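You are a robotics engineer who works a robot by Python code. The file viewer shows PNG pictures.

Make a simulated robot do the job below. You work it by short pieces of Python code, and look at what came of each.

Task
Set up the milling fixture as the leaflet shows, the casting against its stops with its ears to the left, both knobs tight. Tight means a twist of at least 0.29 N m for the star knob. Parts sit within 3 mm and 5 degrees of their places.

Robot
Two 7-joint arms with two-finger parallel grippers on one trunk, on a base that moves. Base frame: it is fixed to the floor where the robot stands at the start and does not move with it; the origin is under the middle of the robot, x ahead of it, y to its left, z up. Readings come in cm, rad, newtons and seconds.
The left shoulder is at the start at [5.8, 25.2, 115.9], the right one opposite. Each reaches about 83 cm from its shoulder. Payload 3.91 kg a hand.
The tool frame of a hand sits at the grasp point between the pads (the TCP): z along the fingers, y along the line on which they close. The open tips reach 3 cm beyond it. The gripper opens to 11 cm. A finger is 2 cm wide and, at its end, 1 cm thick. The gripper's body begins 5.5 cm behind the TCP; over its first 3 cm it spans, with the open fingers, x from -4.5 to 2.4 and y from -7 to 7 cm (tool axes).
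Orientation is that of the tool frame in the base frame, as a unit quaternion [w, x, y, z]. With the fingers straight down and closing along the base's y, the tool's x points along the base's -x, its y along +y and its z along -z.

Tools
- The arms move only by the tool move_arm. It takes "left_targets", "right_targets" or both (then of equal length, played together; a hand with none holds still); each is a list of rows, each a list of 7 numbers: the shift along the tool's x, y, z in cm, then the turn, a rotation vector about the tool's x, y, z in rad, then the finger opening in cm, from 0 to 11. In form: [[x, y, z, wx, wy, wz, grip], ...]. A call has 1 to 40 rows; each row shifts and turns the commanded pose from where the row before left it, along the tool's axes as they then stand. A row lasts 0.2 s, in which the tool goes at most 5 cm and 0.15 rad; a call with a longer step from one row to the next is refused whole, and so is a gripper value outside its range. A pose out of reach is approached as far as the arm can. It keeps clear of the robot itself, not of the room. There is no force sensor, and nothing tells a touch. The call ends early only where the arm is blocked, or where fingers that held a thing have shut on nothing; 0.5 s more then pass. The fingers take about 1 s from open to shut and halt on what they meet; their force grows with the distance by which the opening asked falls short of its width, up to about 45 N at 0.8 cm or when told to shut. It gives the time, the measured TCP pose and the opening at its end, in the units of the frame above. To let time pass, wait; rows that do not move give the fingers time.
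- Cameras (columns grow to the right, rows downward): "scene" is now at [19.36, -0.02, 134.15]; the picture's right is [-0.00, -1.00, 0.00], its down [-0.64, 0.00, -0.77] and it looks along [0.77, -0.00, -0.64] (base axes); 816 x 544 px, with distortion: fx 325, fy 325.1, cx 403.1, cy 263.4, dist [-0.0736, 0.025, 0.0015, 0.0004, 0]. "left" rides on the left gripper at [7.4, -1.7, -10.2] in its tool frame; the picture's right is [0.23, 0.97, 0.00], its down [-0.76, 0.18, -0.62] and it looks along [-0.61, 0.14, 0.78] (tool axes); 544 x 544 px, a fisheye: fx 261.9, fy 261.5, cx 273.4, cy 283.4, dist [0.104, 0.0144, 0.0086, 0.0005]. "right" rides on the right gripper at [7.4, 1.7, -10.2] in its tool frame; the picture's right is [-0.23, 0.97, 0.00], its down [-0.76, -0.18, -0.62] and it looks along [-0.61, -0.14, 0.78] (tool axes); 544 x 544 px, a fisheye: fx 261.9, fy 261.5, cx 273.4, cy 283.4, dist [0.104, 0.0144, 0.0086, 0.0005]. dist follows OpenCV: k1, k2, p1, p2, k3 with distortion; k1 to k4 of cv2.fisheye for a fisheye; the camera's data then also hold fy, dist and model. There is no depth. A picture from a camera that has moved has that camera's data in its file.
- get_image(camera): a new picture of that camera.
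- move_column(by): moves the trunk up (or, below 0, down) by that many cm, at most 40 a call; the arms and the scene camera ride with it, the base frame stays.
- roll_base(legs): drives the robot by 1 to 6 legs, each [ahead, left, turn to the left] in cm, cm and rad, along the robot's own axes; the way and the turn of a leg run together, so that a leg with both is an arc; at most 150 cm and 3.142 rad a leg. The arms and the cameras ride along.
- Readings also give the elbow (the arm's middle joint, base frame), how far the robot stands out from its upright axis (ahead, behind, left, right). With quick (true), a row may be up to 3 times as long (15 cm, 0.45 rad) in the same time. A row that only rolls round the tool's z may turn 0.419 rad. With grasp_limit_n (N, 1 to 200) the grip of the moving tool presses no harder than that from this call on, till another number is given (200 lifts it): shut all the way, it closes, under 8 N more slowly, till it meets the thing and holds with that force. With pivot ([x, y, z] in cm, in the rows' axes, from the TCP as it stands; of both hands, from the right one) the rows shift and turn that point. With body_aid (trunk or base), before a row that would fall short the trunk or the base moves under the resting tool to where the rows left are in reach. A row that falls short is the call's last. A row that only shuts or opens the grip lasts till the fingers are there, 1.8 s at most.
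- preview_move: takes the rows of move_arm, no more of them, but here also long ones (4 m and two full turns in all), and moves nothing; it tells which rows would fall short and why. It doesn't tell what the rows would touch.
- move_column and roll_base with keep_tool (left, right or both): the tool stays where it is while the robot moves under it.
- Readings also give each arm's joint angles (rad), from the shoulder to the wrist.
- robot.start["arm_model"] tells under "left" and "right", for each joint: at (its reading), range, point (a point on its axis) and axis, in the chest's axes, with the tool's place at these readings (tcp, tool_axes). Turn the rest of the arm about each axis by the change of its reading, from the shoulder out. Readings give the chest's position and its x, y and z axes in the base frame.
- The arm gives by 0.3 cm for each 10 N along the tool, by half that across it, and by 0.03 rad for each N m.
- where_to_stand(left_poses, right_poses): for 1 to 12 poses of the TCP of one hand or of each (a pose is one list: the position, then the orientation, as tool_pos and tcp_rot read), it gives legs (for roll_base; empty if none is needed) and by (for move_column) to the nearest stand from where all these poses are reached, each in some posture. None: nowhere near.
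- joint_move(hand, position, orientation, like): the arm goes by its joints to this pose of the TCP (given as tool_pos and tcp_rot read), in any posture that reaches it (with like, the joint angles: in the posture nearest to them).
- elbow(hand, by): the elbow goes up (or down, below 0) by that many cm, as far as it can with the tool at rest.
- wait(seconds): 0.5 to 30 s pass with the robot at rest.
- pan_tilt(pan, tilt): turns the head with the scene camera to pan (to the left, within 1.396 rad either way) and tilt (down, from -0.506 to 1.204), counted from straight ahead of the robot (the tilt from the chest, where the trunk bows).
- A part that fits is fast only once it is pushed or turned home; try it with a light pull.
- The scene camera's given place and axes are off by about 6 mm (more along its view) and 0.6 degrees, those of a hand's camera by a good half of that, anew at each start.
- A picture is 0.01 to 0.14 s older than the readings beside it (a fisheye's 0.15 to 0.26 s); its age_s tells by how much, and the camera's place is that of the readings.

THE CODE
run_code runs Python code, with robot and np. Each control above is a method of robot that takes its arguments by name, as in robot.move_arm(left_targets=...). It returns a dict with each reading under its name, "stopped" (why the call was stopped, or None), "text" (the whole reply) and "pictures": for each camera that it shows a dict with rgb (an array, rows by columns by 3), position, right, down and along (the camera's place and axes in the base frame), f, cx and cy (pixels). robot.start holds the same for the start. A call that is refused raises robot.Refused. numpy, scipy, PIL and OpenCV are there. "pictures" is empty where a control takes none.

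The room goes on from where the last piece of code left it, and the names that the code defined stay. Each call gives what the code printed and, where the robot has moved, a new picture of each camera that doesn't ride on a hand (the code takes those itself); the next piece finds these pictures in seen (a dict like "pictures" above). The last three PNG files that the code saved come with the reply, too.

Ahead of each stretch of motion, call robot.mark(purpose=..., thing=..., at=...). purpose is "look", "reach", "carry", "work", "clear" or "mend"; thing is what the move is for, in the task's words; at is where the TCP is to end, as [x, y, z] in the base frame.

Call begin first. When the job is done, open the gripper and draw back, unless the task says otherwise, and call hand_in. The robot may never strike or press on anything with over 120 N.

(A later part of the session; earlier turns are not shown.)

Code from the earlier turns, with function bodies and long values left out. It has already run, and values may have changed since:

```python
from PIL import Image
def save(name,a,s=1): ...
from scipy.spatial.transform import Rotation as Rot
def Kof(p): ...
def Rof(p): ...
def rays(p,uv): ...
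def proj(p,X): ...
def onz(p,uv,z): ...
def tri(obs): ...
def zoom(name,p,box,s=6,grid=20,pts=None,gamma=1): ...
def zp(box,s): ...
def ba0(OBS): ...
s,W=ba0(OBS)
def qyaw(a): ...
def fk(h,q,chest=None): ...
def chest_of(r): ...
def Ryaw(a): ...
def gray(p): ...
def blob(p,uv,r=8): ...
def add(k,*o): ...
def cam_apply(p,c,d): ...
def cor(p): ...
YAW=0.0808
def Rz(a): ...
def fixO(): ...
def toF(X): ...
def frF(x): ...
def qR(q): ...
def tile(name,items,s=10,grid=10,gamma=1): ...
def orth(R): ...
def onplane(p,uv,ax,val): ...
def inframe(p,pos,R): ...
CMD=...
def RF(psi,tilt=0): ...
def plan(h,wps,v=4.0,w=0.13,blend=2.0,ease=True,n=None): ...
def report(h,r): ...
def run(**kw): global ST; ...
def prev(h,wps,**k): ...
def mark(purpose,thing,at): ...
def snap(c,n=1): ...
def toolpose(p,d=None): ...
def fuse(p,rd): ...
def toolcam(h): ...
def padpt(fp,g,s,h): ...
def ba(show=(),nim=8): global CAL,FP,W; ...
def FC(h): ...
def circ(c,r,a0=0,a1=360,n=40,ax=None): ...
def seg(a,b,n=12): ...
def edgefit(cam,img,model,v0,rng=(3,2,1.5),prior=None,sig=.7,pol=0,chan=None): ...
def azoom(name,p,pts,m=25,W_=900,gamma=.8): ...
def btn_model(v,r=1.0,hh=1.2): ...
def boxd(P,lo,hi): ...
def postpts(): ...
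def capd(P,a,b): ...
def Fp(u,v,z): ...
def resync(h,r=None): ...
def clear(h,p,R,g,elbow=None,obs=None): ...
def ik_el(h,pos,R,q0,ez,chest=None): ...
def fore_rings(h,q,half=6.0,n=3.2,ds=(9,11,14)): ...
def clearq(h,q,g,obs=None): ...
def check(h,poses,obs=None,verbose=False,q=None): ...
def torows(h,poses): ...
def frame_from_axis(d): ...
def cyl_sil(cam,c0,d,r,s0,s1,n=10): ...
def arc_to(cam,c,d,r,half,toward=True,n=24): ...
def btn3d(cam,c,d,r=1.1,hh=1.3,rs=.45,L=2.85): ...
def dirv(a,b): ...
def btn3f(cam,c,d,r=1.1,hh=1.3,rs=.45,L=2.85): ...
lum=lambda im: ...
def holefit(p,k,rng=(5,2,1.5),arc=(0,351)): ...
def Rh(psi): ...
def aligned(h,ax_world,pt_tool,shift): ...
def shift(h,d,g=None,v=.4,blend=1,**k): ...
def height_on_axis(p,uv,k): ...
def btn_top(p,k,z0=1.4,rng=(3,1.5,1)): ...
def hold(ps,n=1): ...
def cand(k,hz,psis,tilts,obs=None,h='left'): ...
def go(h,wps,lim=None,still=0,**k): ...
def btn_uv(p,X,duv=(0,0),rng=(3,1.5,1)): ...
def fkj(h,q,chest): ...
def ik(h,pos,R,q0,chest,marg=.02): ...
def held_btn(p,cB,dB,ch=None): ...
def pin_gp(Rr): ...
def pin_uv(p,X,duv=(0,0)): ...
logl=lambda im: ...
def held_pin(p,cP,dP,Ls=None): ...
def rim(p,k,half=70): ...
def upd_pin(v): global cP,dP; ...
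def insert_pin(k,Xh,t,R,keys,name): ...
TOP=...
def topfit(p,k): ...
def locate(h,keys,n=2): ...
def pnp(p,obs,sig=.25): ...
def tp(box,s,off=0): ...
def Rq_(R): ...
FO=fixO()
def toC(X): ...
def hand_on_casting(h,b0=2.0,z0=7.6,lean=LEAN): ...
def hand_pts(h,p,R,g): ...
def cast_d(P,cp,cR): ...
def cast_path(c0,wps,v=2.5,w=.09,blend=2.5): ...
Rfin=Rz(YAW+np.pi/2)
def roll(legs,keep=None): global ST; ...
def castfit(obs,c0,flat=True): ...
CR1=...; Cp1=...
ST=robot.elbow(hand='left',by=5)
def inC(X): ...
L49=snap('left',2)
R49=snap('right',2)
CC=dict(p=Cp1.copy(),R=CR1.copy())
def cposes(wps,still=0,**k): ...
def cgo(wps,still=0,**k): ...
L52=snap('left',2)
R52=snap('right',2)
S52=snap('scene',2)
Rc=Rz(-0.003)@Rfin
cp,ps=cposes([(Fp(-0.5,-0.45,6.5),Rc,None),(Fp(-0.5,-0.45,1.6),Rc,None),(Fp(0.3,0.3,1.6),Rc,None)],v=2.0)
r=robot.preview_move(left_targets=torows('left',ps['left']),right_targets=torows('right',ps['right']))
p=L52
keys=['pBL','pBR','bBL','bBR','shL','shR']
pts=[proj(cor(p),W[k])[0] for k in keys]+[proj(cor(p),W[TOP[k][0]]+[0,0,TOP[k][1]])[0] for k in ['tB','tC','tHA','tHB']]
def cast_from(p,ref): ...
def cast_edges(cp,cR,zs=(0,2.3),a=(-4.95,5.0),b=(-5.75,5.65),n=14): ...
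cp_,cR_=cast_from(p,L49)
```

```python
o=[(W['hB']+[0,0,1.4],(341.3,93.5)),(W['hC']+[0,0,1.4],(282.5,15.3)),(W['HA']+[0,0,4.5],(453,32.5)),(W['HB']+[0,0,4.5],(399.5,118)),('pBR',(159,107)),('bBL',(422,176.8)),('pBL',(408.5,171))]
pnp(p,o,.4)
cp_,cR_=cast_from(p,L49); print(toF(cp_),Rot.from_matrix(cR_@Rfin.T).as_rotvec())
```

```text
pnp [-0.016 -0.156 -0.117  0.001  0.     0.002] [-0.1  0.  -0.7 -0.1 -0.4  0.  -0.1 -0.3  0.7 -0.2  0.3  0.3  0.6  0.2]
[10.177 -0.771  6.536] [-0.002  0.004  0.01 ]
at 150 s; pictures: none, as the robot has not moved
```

```python
Rc=Rz(-0.005)@Rfin
wps=[(Fp(-0.9,-0.5,6.6),Rc,None),(Fp(-0.9,-0.5,2.2),Rc,None)]
cp,ps=cposes(wps,2,v=1.4)
print(np.round([toF(p) for p,_,_ in cp],2))
mark('carry','casting',ps['left'][-1][0])
cgo(wps,2,v=1.4)
L53=snap('left',2);R53=snap('right',2);S53=snap('scene',2)
Image.fromarray(np.hstack([L53['rgb'],R53['rgb']])).resize((1632,816),Image.LANCZOS).save('a.png')
```

```text
[[ 9.49 -0.63  6.7 ]
 [ 8.74 -0.62  6.69]
 [ 7.54 -0.61  6.68]
 [ 6.21 -0.59  6.67]
 [ 4.89 -0.57  6.65]
 [ 3.56 -0.56  6.64]
 [ 2.24 -0.54  6.63]
 [ 0.91 -0.52  6.62]
 [-0.16 -0.51  6.35]
 [-0.76 -0.5   5.62]
 [-0.9  -0.5   4.43]
 [-0.9  -0.5   3.23]
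 [-0.9  -0.5   2.48]
 [-0.9  -0.5   2.2 ]
 [-0.9  -0.5   2.2 ]
 [-0.9  -0.5   2.2 ]]
left t 153.1 F [-3.84 -0.75 12.44] err [ 0.09 -0.08  0.23] [-0.001 -0.002  0.002] gap 9.06 q [2.613, 0.04, -1.918, 2.166, 1.525, -1.187, 2.096] stop None
right t 153.1 F [ 2.56 -0.89 12.21] err [ 0.16 -0.31  0.02] [-0.002  0.007  0.   ] gap 9.05 q [2.33, 0.218, -1.936, 1.543, -0.808, 1.475, 1.152] stop None
  >> ["left joints allow a turn about the tool's z of: [5.061, -0.873]", "right joints allow a turn about the tool's z of: [2.269, -4.363]"]
at 153 s; pictures: scene, a.png
```

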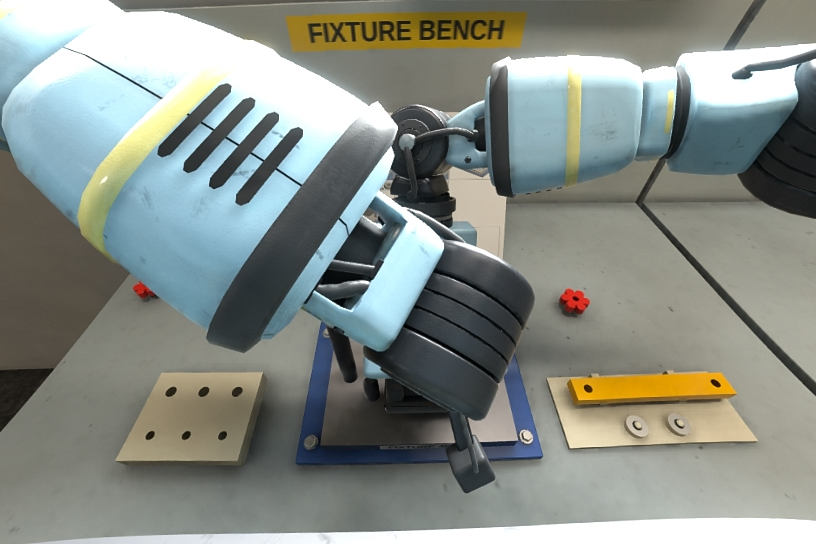

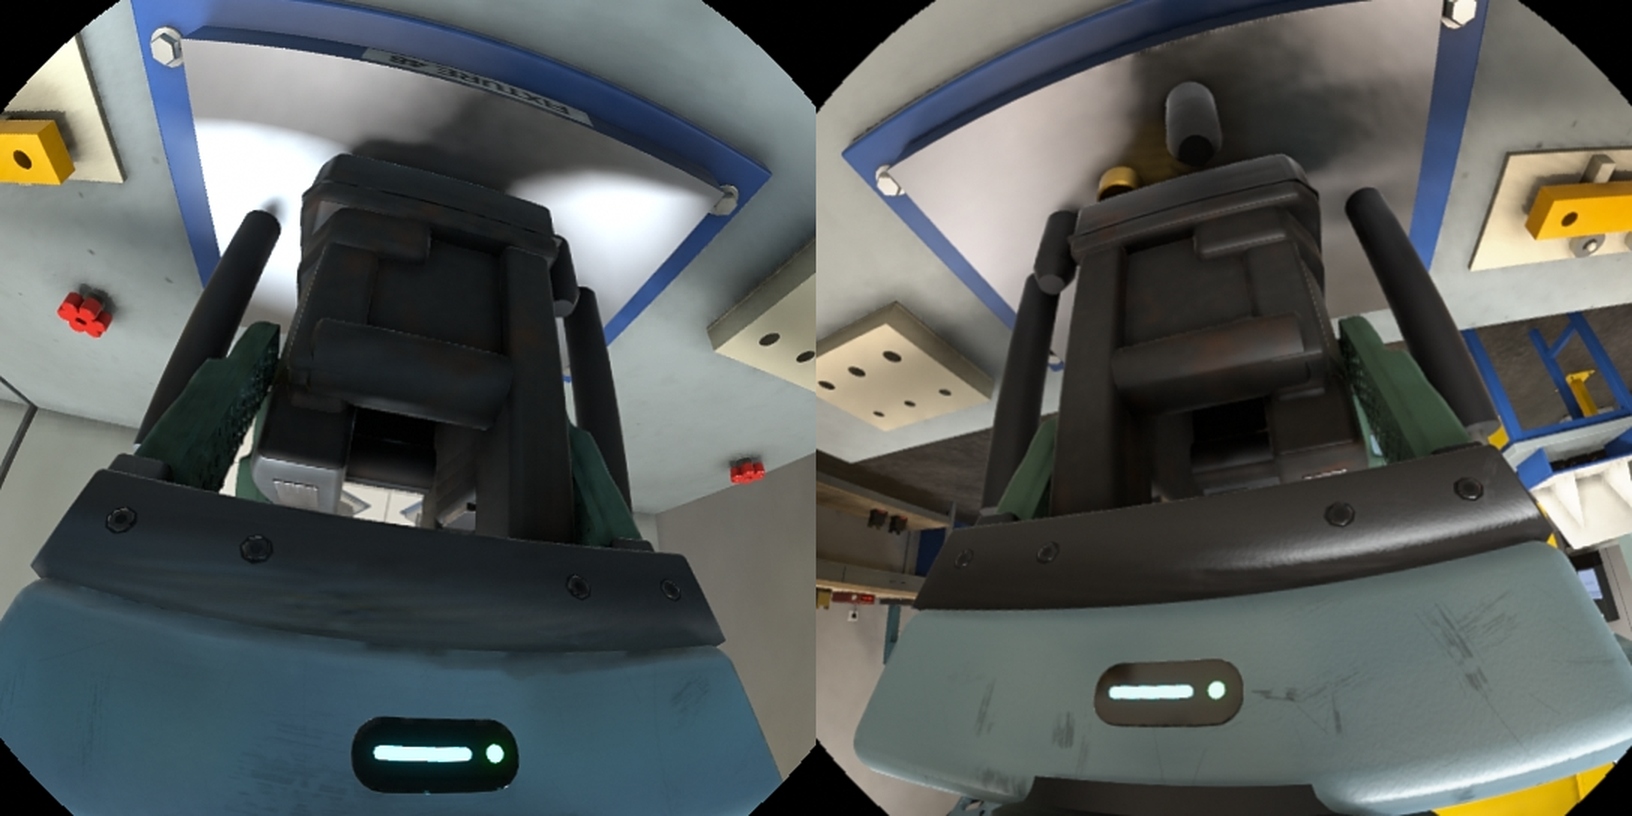

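```python
for p in (L53,R53): fuse(p,ST)
def around(p,X,r=12):
    u=proj(cor(p),X)[0]; x,y=int(u[0]),int(u[1]); x=min(max(x,r),544-r); y=min(max(y,r),544-r); return (p,(x-r,y-r,x+r,y+r),u)
kl=['pFR','pFL','bFL','tFL','barL','kFR']; kr=['bBL','pBL','pBR','barL','tBL','tFL']
tile('a.png',[around(L53,W[k]) for k in kl],10,5,.8)
tile('b.png',[around(R53,W[k]) for k in kr],10,5,.8)
print([np.round(proj(cor(L53),W[k])[0],1) for k in kl]); print([np.round(proj(cor(R53),W[k])[0],1) for k in kr])
zoom('c.png',R53,(130,40,350,220),6,10,pts=[proj(cor(R53),W[k]+[0,0,4.5])[0] for k in ('HB','HC')],gamma=.55)
```

```text
[array([121.3,  25.2]), array([483.7, 128.5]), array([514.9, 115.6]), array([45.3,  5.4]), array([ 15.7, 105.6]), array([571.1, 158.7])]
[array([ 16.7, 104.4]), array([ 47.1, 115. ]), array([416.6,  -1.6]), array([501.2, 145.7]), array([461.9, 103.8]), array([434.8, 180.5])]
at 153 s; pictures: a.png, b.png, c.png
```

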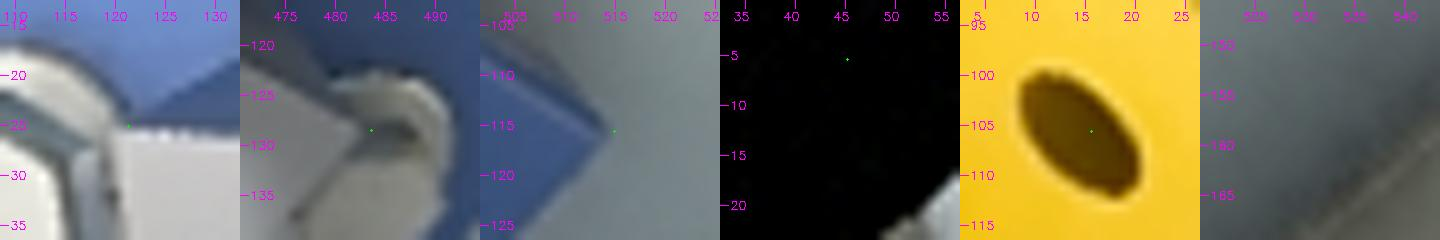

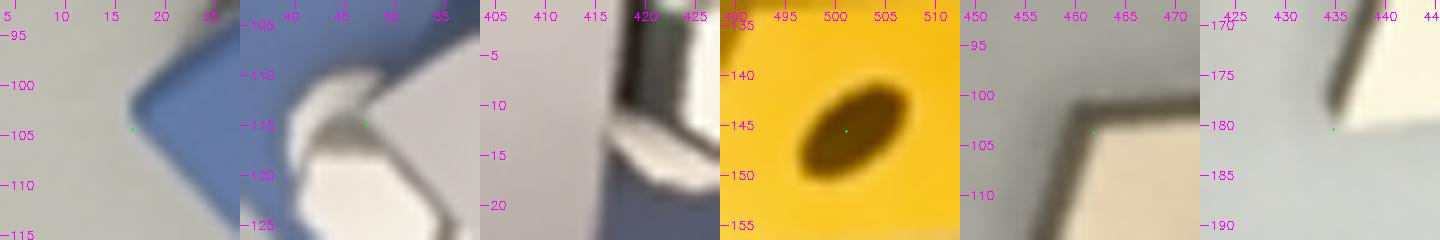

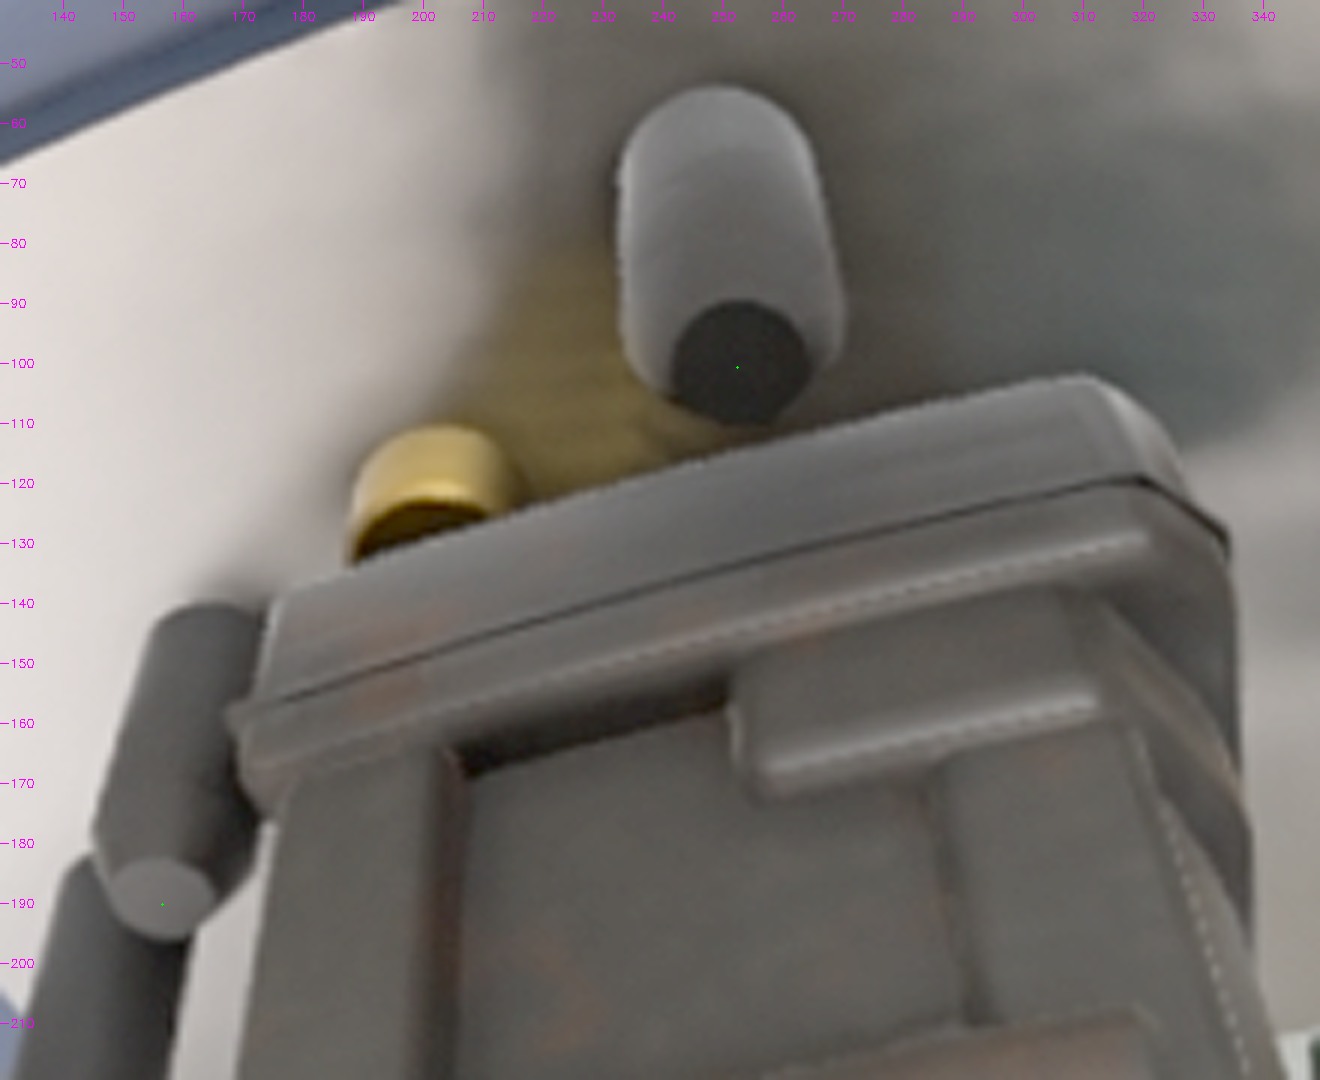

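```python
pnp(L53,[('pFR',(119.7,25.4)),('pFL',(483.3,128.4)),('bFL',(514,116)),('barL',(14.5,106))],.4)
pnp(R53,[('bBL',(17,103)),('pBL',(47,113.6)),('barL',(501.8,145.8)),('tBL',(462,103.5)),('tFL',(435.5,180.5)),(W['HC']+[0,0,4.5],(253,100.2)),(W['HB']+[0,0,4.5],(156.7,189.4))],.4)
for p,r_ in ((L53,L49),(R53,R49)):
    cp_,cR_=cast_from(p,r_); print(toF(cp_),Rot.from_matrix(cR_@Rfin.T).as_rotvec()@Rz(YAW))
print('rear bottom edge',[np.round(toF(onz(cor(R53),u,FO[2]+2.1)[0]),2) for u in [(178,137.5),(217,123.3),(250,114.5),(300,103)]])
print('rear flash',[np.round(toF(onz(cor(R53),u,FO[2]+4.4)[0]),2) for u in [(167.5,159),(200,148.5),(260,131.5),(315,120)]])
print('front bottom edge',[np.round(toF(onz(cor(L53),u,FO[2]+2.1)[0]),2) for u in [(230,102),(280,112),(330,126),(362,137)]])
print('front flash',[np.round(toF(onz(cor(L53),u,FO[2]+4.4)[0]),2) for u in [(225,120.5),(280,132),(330,146),(373,158.5)]])
zoom('c.png',L53,(190,80,410,230),6,10,gamma=.55)
```

```text
pnp [-0.009  0.059 -0.047  0.001  0.     0.001] [ 0.1  0.  -0.3  0.2  0.3 -0.3  0.  -0. ]
pnp [-0.036  0.027  0.01   0.001  0.     0.001] [-0.2  0.3  0.2  0.3 -0.2 -0.1  0.4  0.2 -0.3 -0.1  0.  -0.3 -0.  -0. ]
[-0.585 -0.63   2.125] [-0.003  0.001 -0.002]
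[-0.813 -0.762  2.15 ] [ 0.     0.01  -0.003]
rear bottom edge [array([5.04, 3.81, 2.1 ]), array([5.14, 0.98, 2.1 ]), array([ 5.09, -1.22,  2.1 ]), array([ 5.06, -4.43,  2.1 ])]
rear flash [array([5.11, 4.19, 4.4 ]), array([5.09, 2.  , 4.4 ]), array([ 5.09, -1.7 ,  4.4 ]), array([ 5.03, -4.9 ,  4.4 ])]
front bottom edge [array([-6.18, -4.81,  2.1 ]), array([-6.23, -1.69,  2.1 ]), array([-6.2 ,  1.55,  2.1 ]), array([-6.14,  3.8 ,  2.1 ])]
front flash [array([-6.22, -4.61,  4.4 ]), array([-6.24, -1.5 ,  4.4 ]), array([-6.19,  1.47,  4.4 ]), array([-6.25,  4.2 ,  4.4 ])]
at 153 s; pictures: c.png
```

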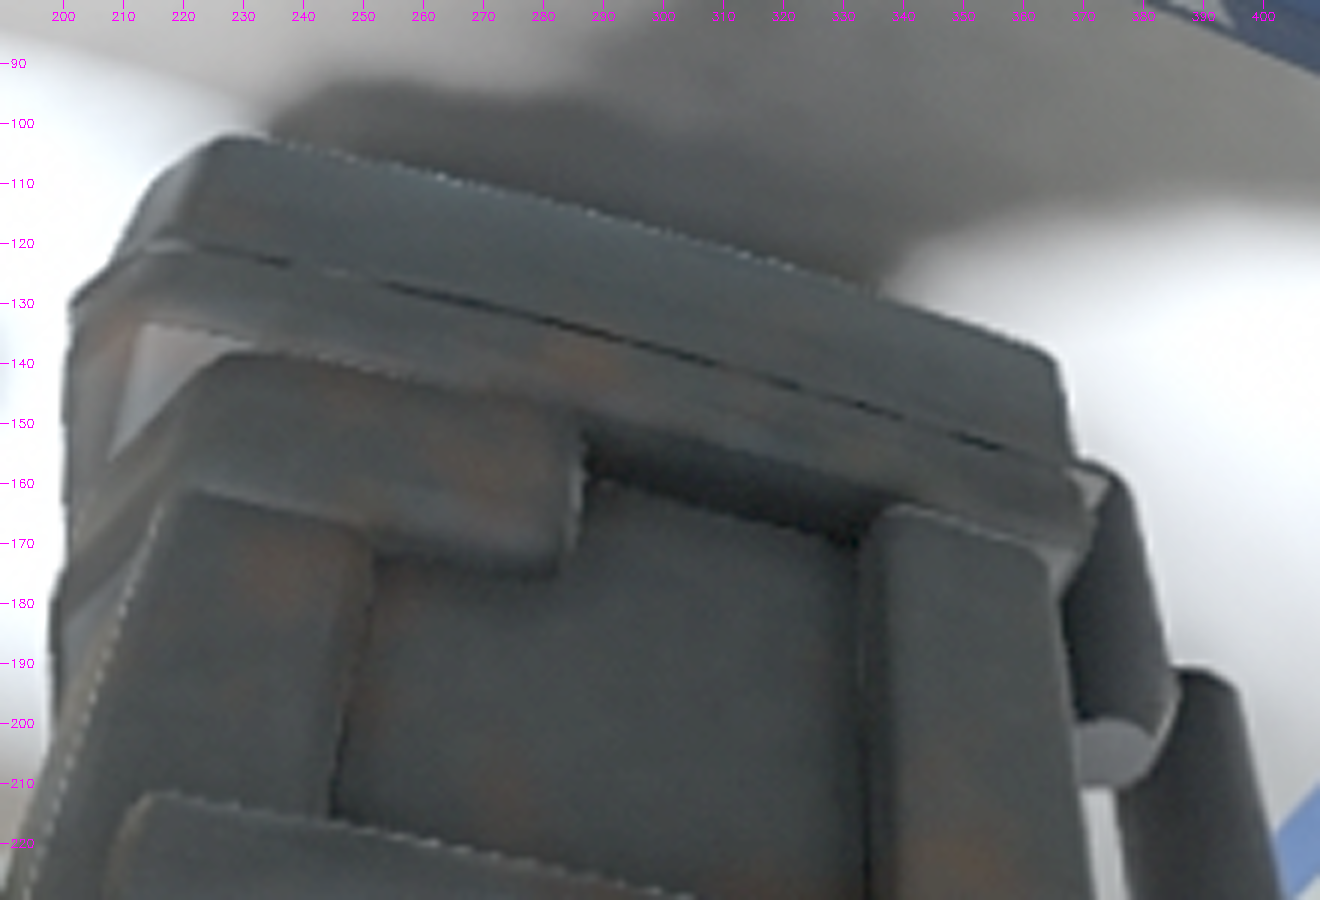

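```python
Rc=Rz(-0.003)@Rfin
wps=[(Fp(0.24,0.57,1.65),Rc,None)]
cp,ps=cposes(wps,2,v=0.45)
mark('carry','casting',ps['left'][-1][0])
cgo(wps,2,v=0.45)
L54=snap('left',2);R54=snap('right',2)
for p in (L54,R54): fuse(p,ST)
kl=['pFR','pFL','bFL','barL']; kr=['bBL','pBL','barL','tBL','tFL']
tile('a.png',[around(L54,W[k],8) for k in kl]+[around(R54,W[k],8) for k in kr],10,5,.8)
print([np.round(proj(cor(L54),W[k])[0],1) for k in kl]); print([np.round(proj(cor(R54),W[k])[0],1) for k in kr])
zoom('b.png',R54,(130,40,350,220),6,10,pts=[proj(cor(R54),W[k]+[0,0,4.5])[0] for k in ('HB','HC')],gamma=.55)
zoom('c.png',L54,(190,80,410,230),6,10,pts=[proj(cor(L54),W[k]+[0,0,4.5])[0] for k in ('HA',)],gamma=.55)
```

```text
left t 155.0 F [-2.78  0.2  11.92] err [ 0.01 -0.18  0.26] [-0.005  0.001 -0.001] gap 9.06 q [2.601, 0.075, -1.948, 2.171, 1.501, -1.169, 2.072] stop None
right t 155.0 F [ 3.7   0.26 11.65] err [ 0.17 -0.24  0.01] [-0.006  0.007 -0.001] gap 9.05 q [2.309, 0.176, -1.936, 1.468, -0.808, 1.492, 1.131] stop None
  >> ["left joints allow a turn about the tool's z of: [5.061, -0.873]", "right joints allow a turn about the tool's z of: [2.269, -4.363]"]
[array([99.4,  9.4]), array([485.1, 116.1]), array([517.8, 103.8]), array([-2.6, 97.9])]
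[array([ 32.8, 112.9]), array([ 65.6, 124.7]), array([507.4, 156.3]), array([470.6, 115.8]), array([441.6, 188.1])]
at 155 s; pictures: scene, a.png, b.png, c.png
```

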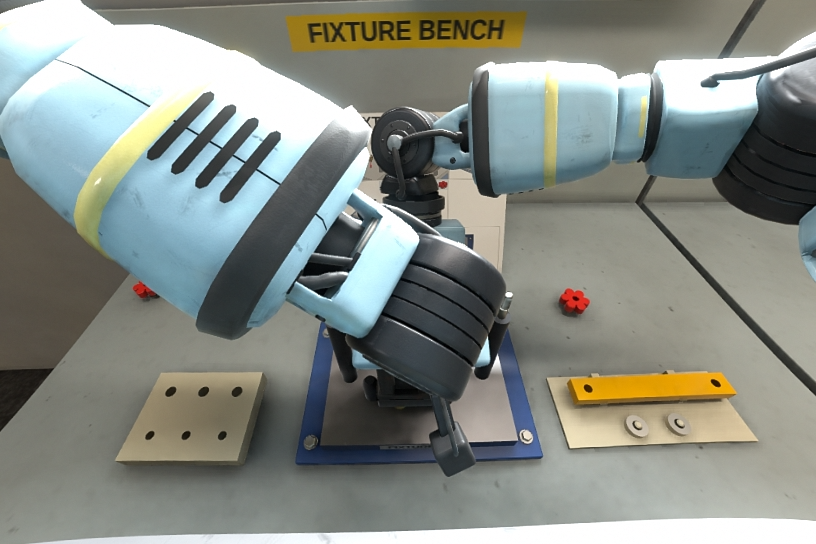

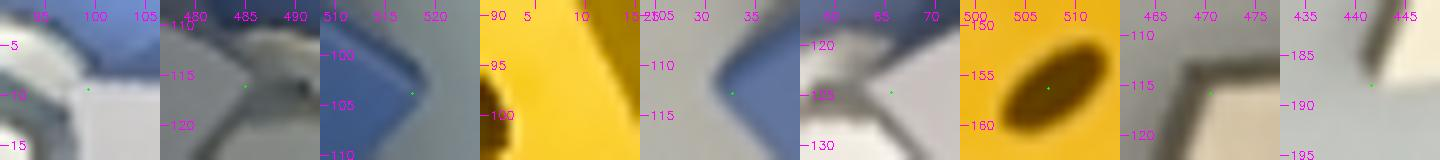

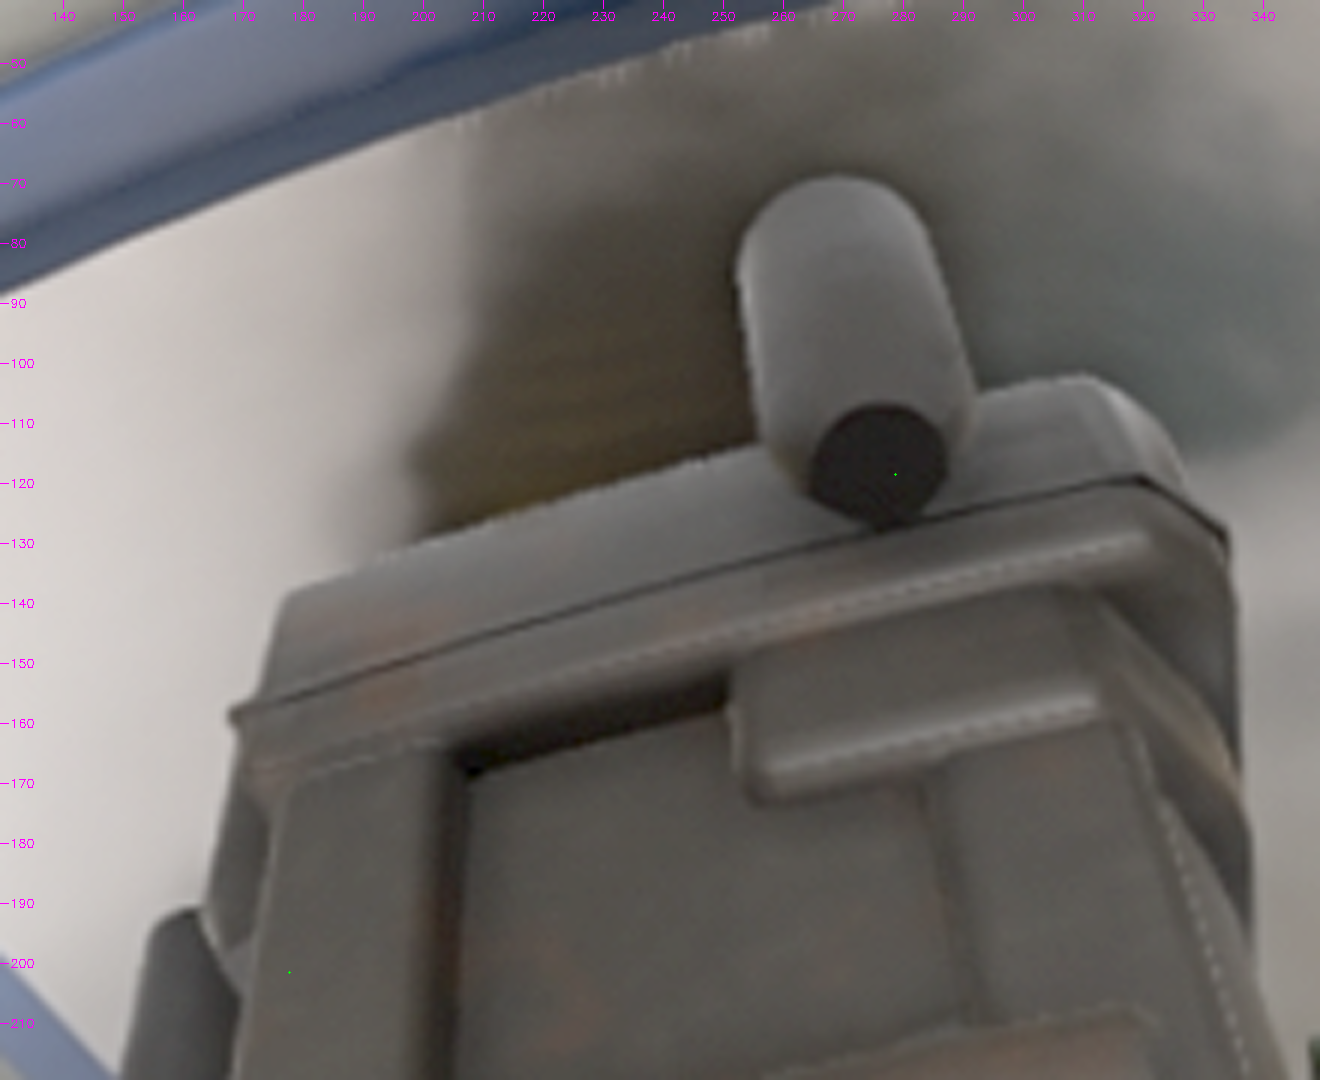

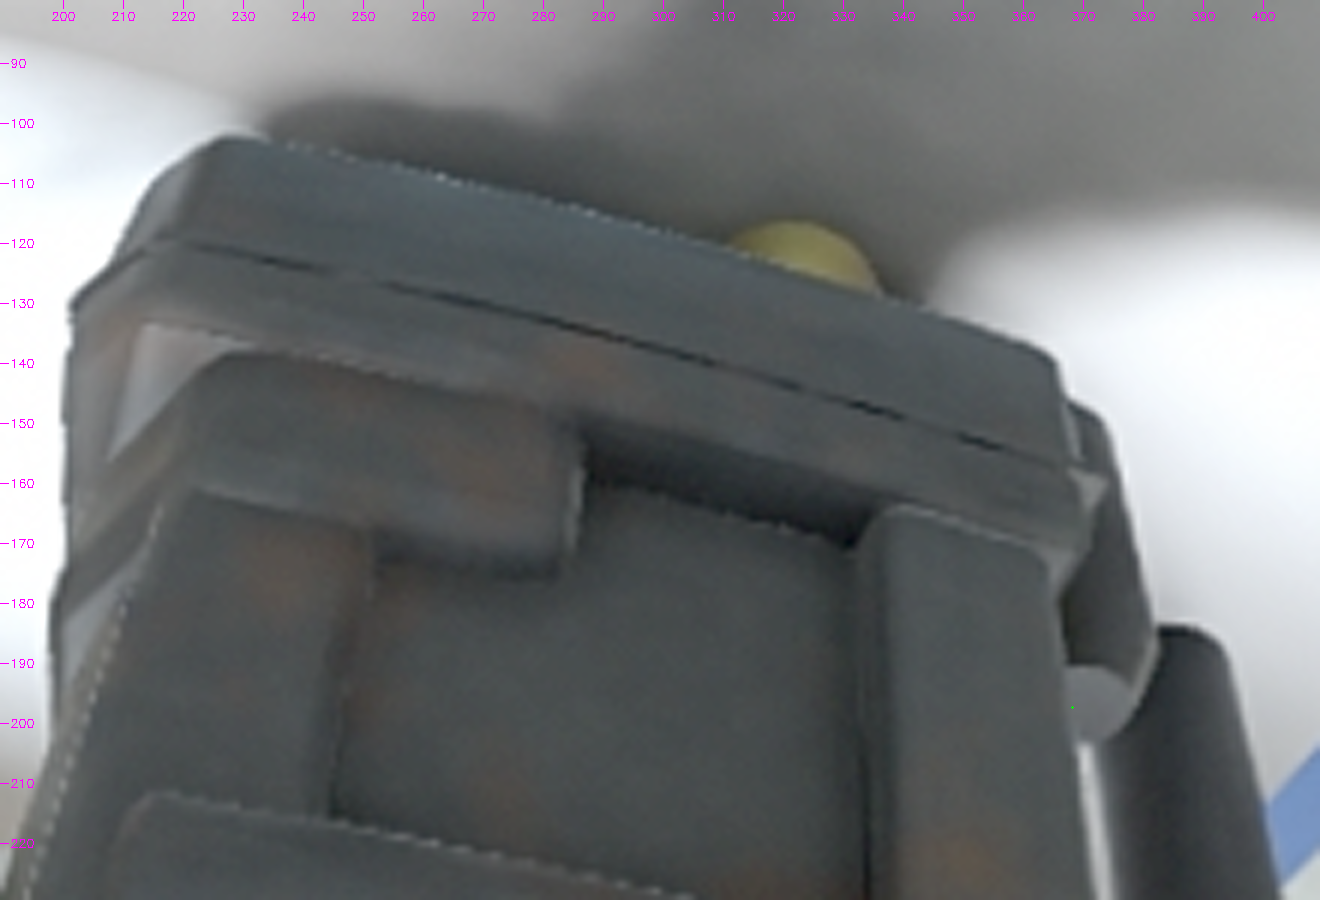

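```python
pnp(L54,[('pFR',(97.3,8.3)),('pFL',(485.8,116.3)),('bFL',(519.3,103.5)),(W['HA']+[0,0,4.5],(371,196.7))],.5)
pnp(R54,[('bBL',(31.3,112)),('pBL',(63,123.8)),('barL',(508,156.3)),('tBL',(470.2,115)),('tFL',(442.5,188.3)),(W['HC']+[0,0,4.5],(276,117))],.4)
for p,r_ in ((L54,L49),(R54,R49)):
    cp_,cR_=cast_from(p,r_); print(toF(cp_),Rot.from_matrix(cR_@Rfin.T).as_rotvec()@Rz(YAW))
print('rear flash',[np.round(toF(onz(cor(R54),u,FO[2]+3.87)[0]),2) for u in [(167.5,159),(200,148.5),(260,131.5),(315,120)]])
print('front flash',[np.round(toF(onz(cor(L54),u,FO[2]+3.87)[0]),2) for u in [(225,120.5),(280,132),(330,146),(373,158.5)]])
```

```text
pnp [ 0.099 -0.029 -0.102  0.001  0.    -0.   ] [ 0.9 -0.1  0.8 -0.6 -0.1 -0.2 -1.6  0.8]
pnp [-0.14  -0.137 -0.033  0.002 -0.001 -0.   ] [-0.5  0.1  0.4  0.1 -0.3 -0.3  0.5  0.1 -0.9 -0.3  0.4  0.2]
[0.472 0.315 1.569] [-0.003  0.004 -0.001]
[0.199 0.214 1.618] [-0.001  0.012 -0.004]
rear flash [array([6.14, 5.15, 3.87]), array([6.12, 2.97, 3.87]), array([ 6.11, -0.73,  3.87]), array([ 6.05, -3.93,  3.87])]
front flash [array([-5.16, -3.68,  3.87]), array([-5.18, -0.56,  3.87]), array([-5.13,  2.4 ,  3.87]), array([-5.2 ,  5.13,  3.87])]
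at 155 s; pictures: none, as the robot has not moved
```

```python
wps=[(Fp(0.32,0.65,1.28),Rc,None)]
cp,ps=cposes(wps,1,v=0.25)
mark('carry','casting',ps['left'][-1][0])
cgo(wps,1,v=0.25)
L55=snap('left',2);R55=snap('right',2)
for p in (L55,R55): fuse(p,ST)
mark('clear','casting',CMD['left']['p'])
run(**{h:[(CMD[h]['p'],CMD[h]['R'],10.6)]*2 for h in CMD})
L56=snap('left',2);R56=snap('right',2)
for p in (L56,R56): fuse(p,ST)
tile('a.png',[(p,(150,60,350,210)) for p in (R54,R55,R56)],3,10,.55)
tile('b.png',[(p,(200,80,400,230)) for p in (L54,L55,L56)],3,10,.55)
Image.fromarray(np.hstack([L56['rgb'],R56['rgb']])).resize((1632,816),Image.LANCZOS).save('c.png')
```

```text
left t 156.7 F [-2.8   0.2  11.87] err [-0.09 -0.26  0.58] [-0.003 -0.004 -0.001] gap 9.06 q [2.595, 0.075, -1.948, 2.171, 1.494, -1.175, 2.073] stop None
right t 156.7 F [ 3.69  0.27 11.63] err [ 0.07 -0.31  0.36] [-0.002  0.007 -0.004] gap 9.05 q [2.307, 0.175, -1.937, 1.466, -0.812, 1.491, 1.129] stop None
  >> ["left joints allow a turn about the tool's z of: [5.061, -0.873]", "right joints allow a turn about the tool's z of: [2.269, -4.363]"]
left t 158.2 F [-2.83  0.49 11.54] err [-0.11  0.02  0.25] [0.    0.001 0.004] gap 10.59 q [2.601, 0.072, -1.963, 2.169, 1.496, -1.159, 2.073] stop None
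right t 158.2 F [ 3.54  0.39 11.27] err [-0.07 -0.19 -0.  ] [-0.003 -0.001  0.001] gap 10.61 q [2.304, 0.173, -1.941, 1.471, -0.819, 1.48, 1.131] stop None
  >> ["left joints allow a turn about the tool's z of: [5.061, -0.873]", "right joints allow a turn about the tool's z of: [2.269, -4.363]"]
at 158 s; pictures: scene, a.png, b.png, c.png
```

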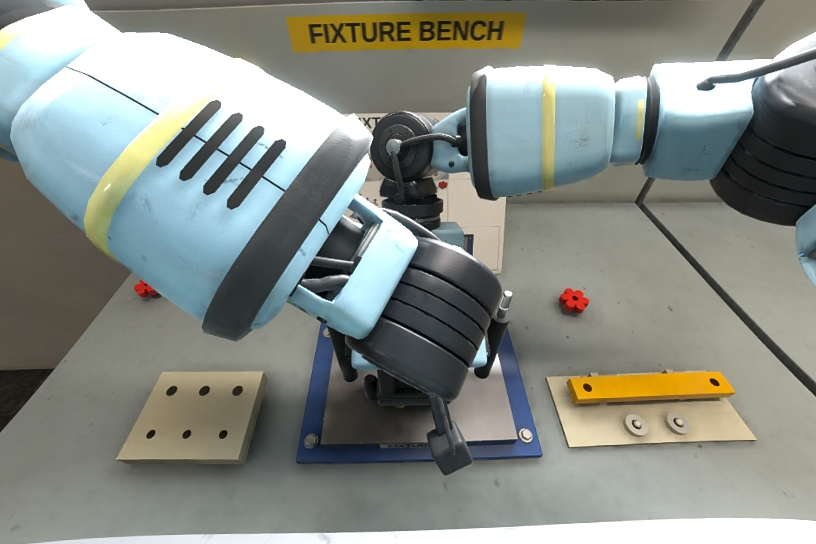

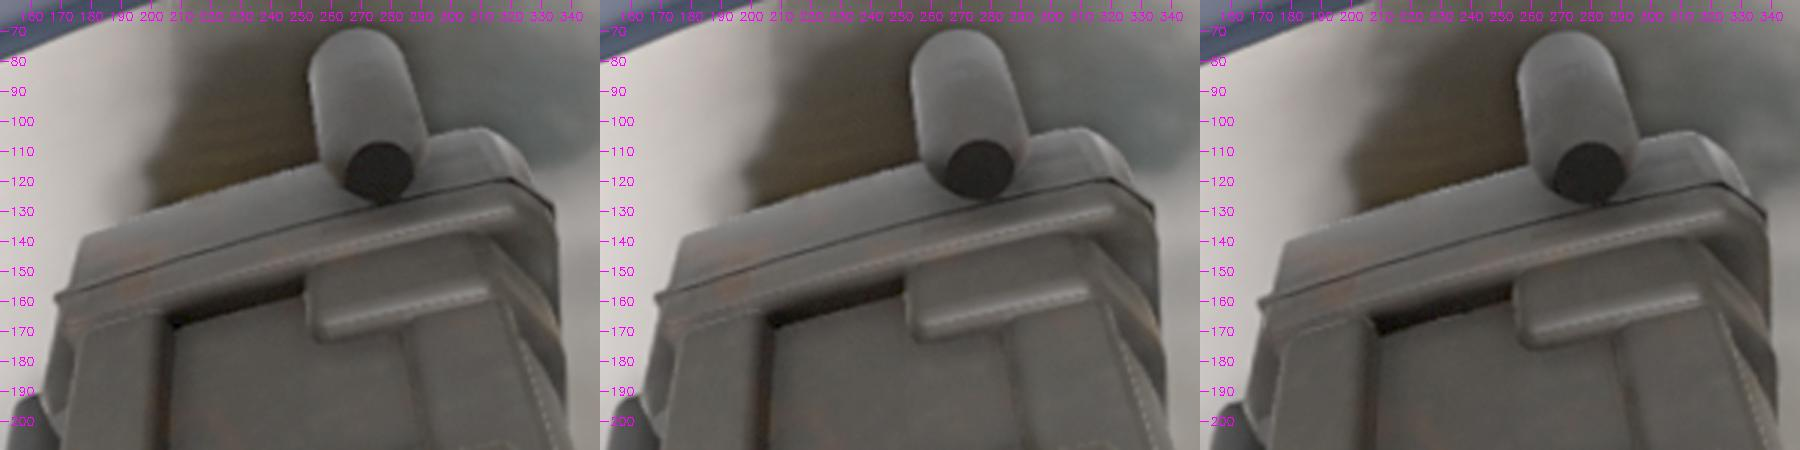

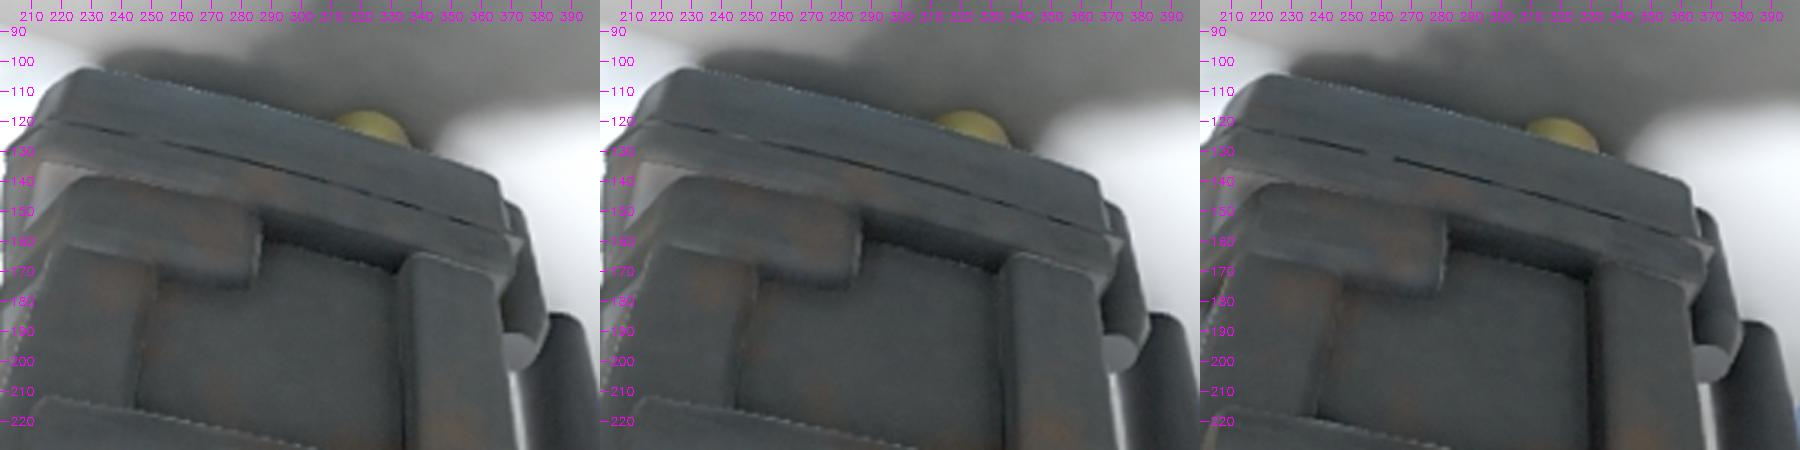

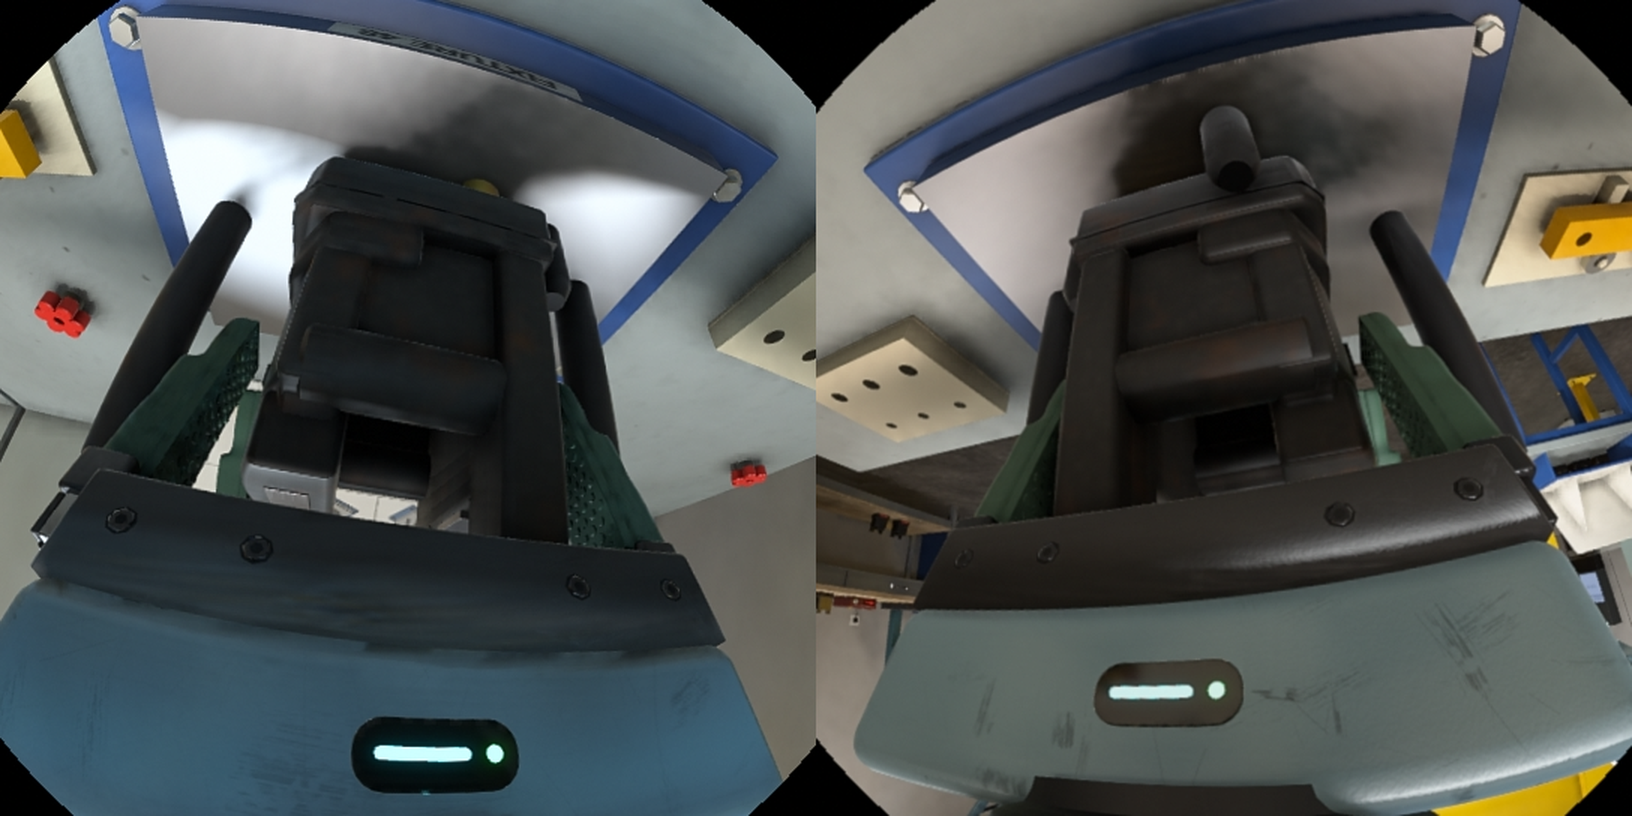

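```python
pics={k:v for k,v in globals().items() if isinstance(v,dict) and 'rgb' in v and 'cam' in v and k[0] in 'LRS' and k[1:].isdigit()}
for key in ['knobR','knobL','barL','w1','w2']:
    l=[]
    for k,p in pics.items():
        try: cc=cor(p); u=proj(cc,W[key])[0]
        except Exception as e: continue
        H,Wd=p['rgb'].shape[:2]
        if 20<u[0]<Wd-20 and 20<u[1]<(H-20 if p['cam']=='scene' else 330) and (W[key]-cc['position'])@cc['along']>0: l.append((round(float(np.linalg.norm(W[key]-cc['position']))),k,np.round(u).astype(int).tolist()))
    print(key,sorted(l)[:8])
```

```text
knobR [(28, 'R51', [154, 131]), (31, 'L51', [358, 181]), (36, 'L32', [20, 307]), (36, 'R49', [325, 295]), (37, 'R50', [322, 279]), (39, 'L14', [101, 306]), (39, 'L15', [101, 307]), (39, 'L16', [102, 306])]
knobL [(34, 'L38', [507, 292]), (51, 'L7', [513, 76]), (64, 'L56', [499, 319]), (65, 'L54', [500, 319]), (65, 'L55', [501, 319]), (66, 'L53', [499, 319]), (70, 'L1', [394, 282]), (76, 'S1', [161, 283])]
barL [(28, 'L11', [22, 214]), (28, 'L12', [23, 210]), (28, 'L51', [508, 57]), (33, 'R53', [502, 146]), (34, 'R54', [508, 156]), (34, 'R55', [508, 156]), (34, 'R56', [511, 160]), (37, 'L47', [260, 151])]
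w1 [(40, 'R53', [515, 164]), (41, 'R54', [520, 172]), (41, 'R55', [520, 172]), (41, 'R56', [522, 176]), (42, 'L47', [221, 164]), (42, 'R51', [234, 241]), (44, 'R11', [209, 149]), (44, 'R2', [209, 148])]
w2 [(39, 'R49', [486, 239]), (40, 'R47', [30, 134]), (40, 'R50', [478, 223]), (41, 'R51', [271, 233]), (44, 'R48', [459, 204]), (45, 'R42', [105, 128]), (46, 'L47', [214, 190]), (46, 'R1', [175, 159])]
at 158 s; pictures: none, as the robot has not moved
```

```python
S56=snap('scene',3)
def ar(p,X,r):
    u=proj(cor(p),X)[0]; H,Wd=p['rgb'].shape[:2]; x,y=int(u[0]),int(u[1]); x=min(max(x,r),Wd-r); y=min(max(y,r),H-r); return (p,(x-r,y-r,x+r,y+r),u)
tile('a.png',[ar(pics[k],W['knobR'],32) for k in ['R51','L51','L56','L52']],7,10,.7)
tile('b.png',[ar(pics[k],W['knobL'],26) for k in ['L38','L7','L56','S52']],8,10,.7)
zoom('c.png',S56,(535,355,765,455),7,10)
```

```text
at 158 s; pictures: a.png, b.png, c.png
```

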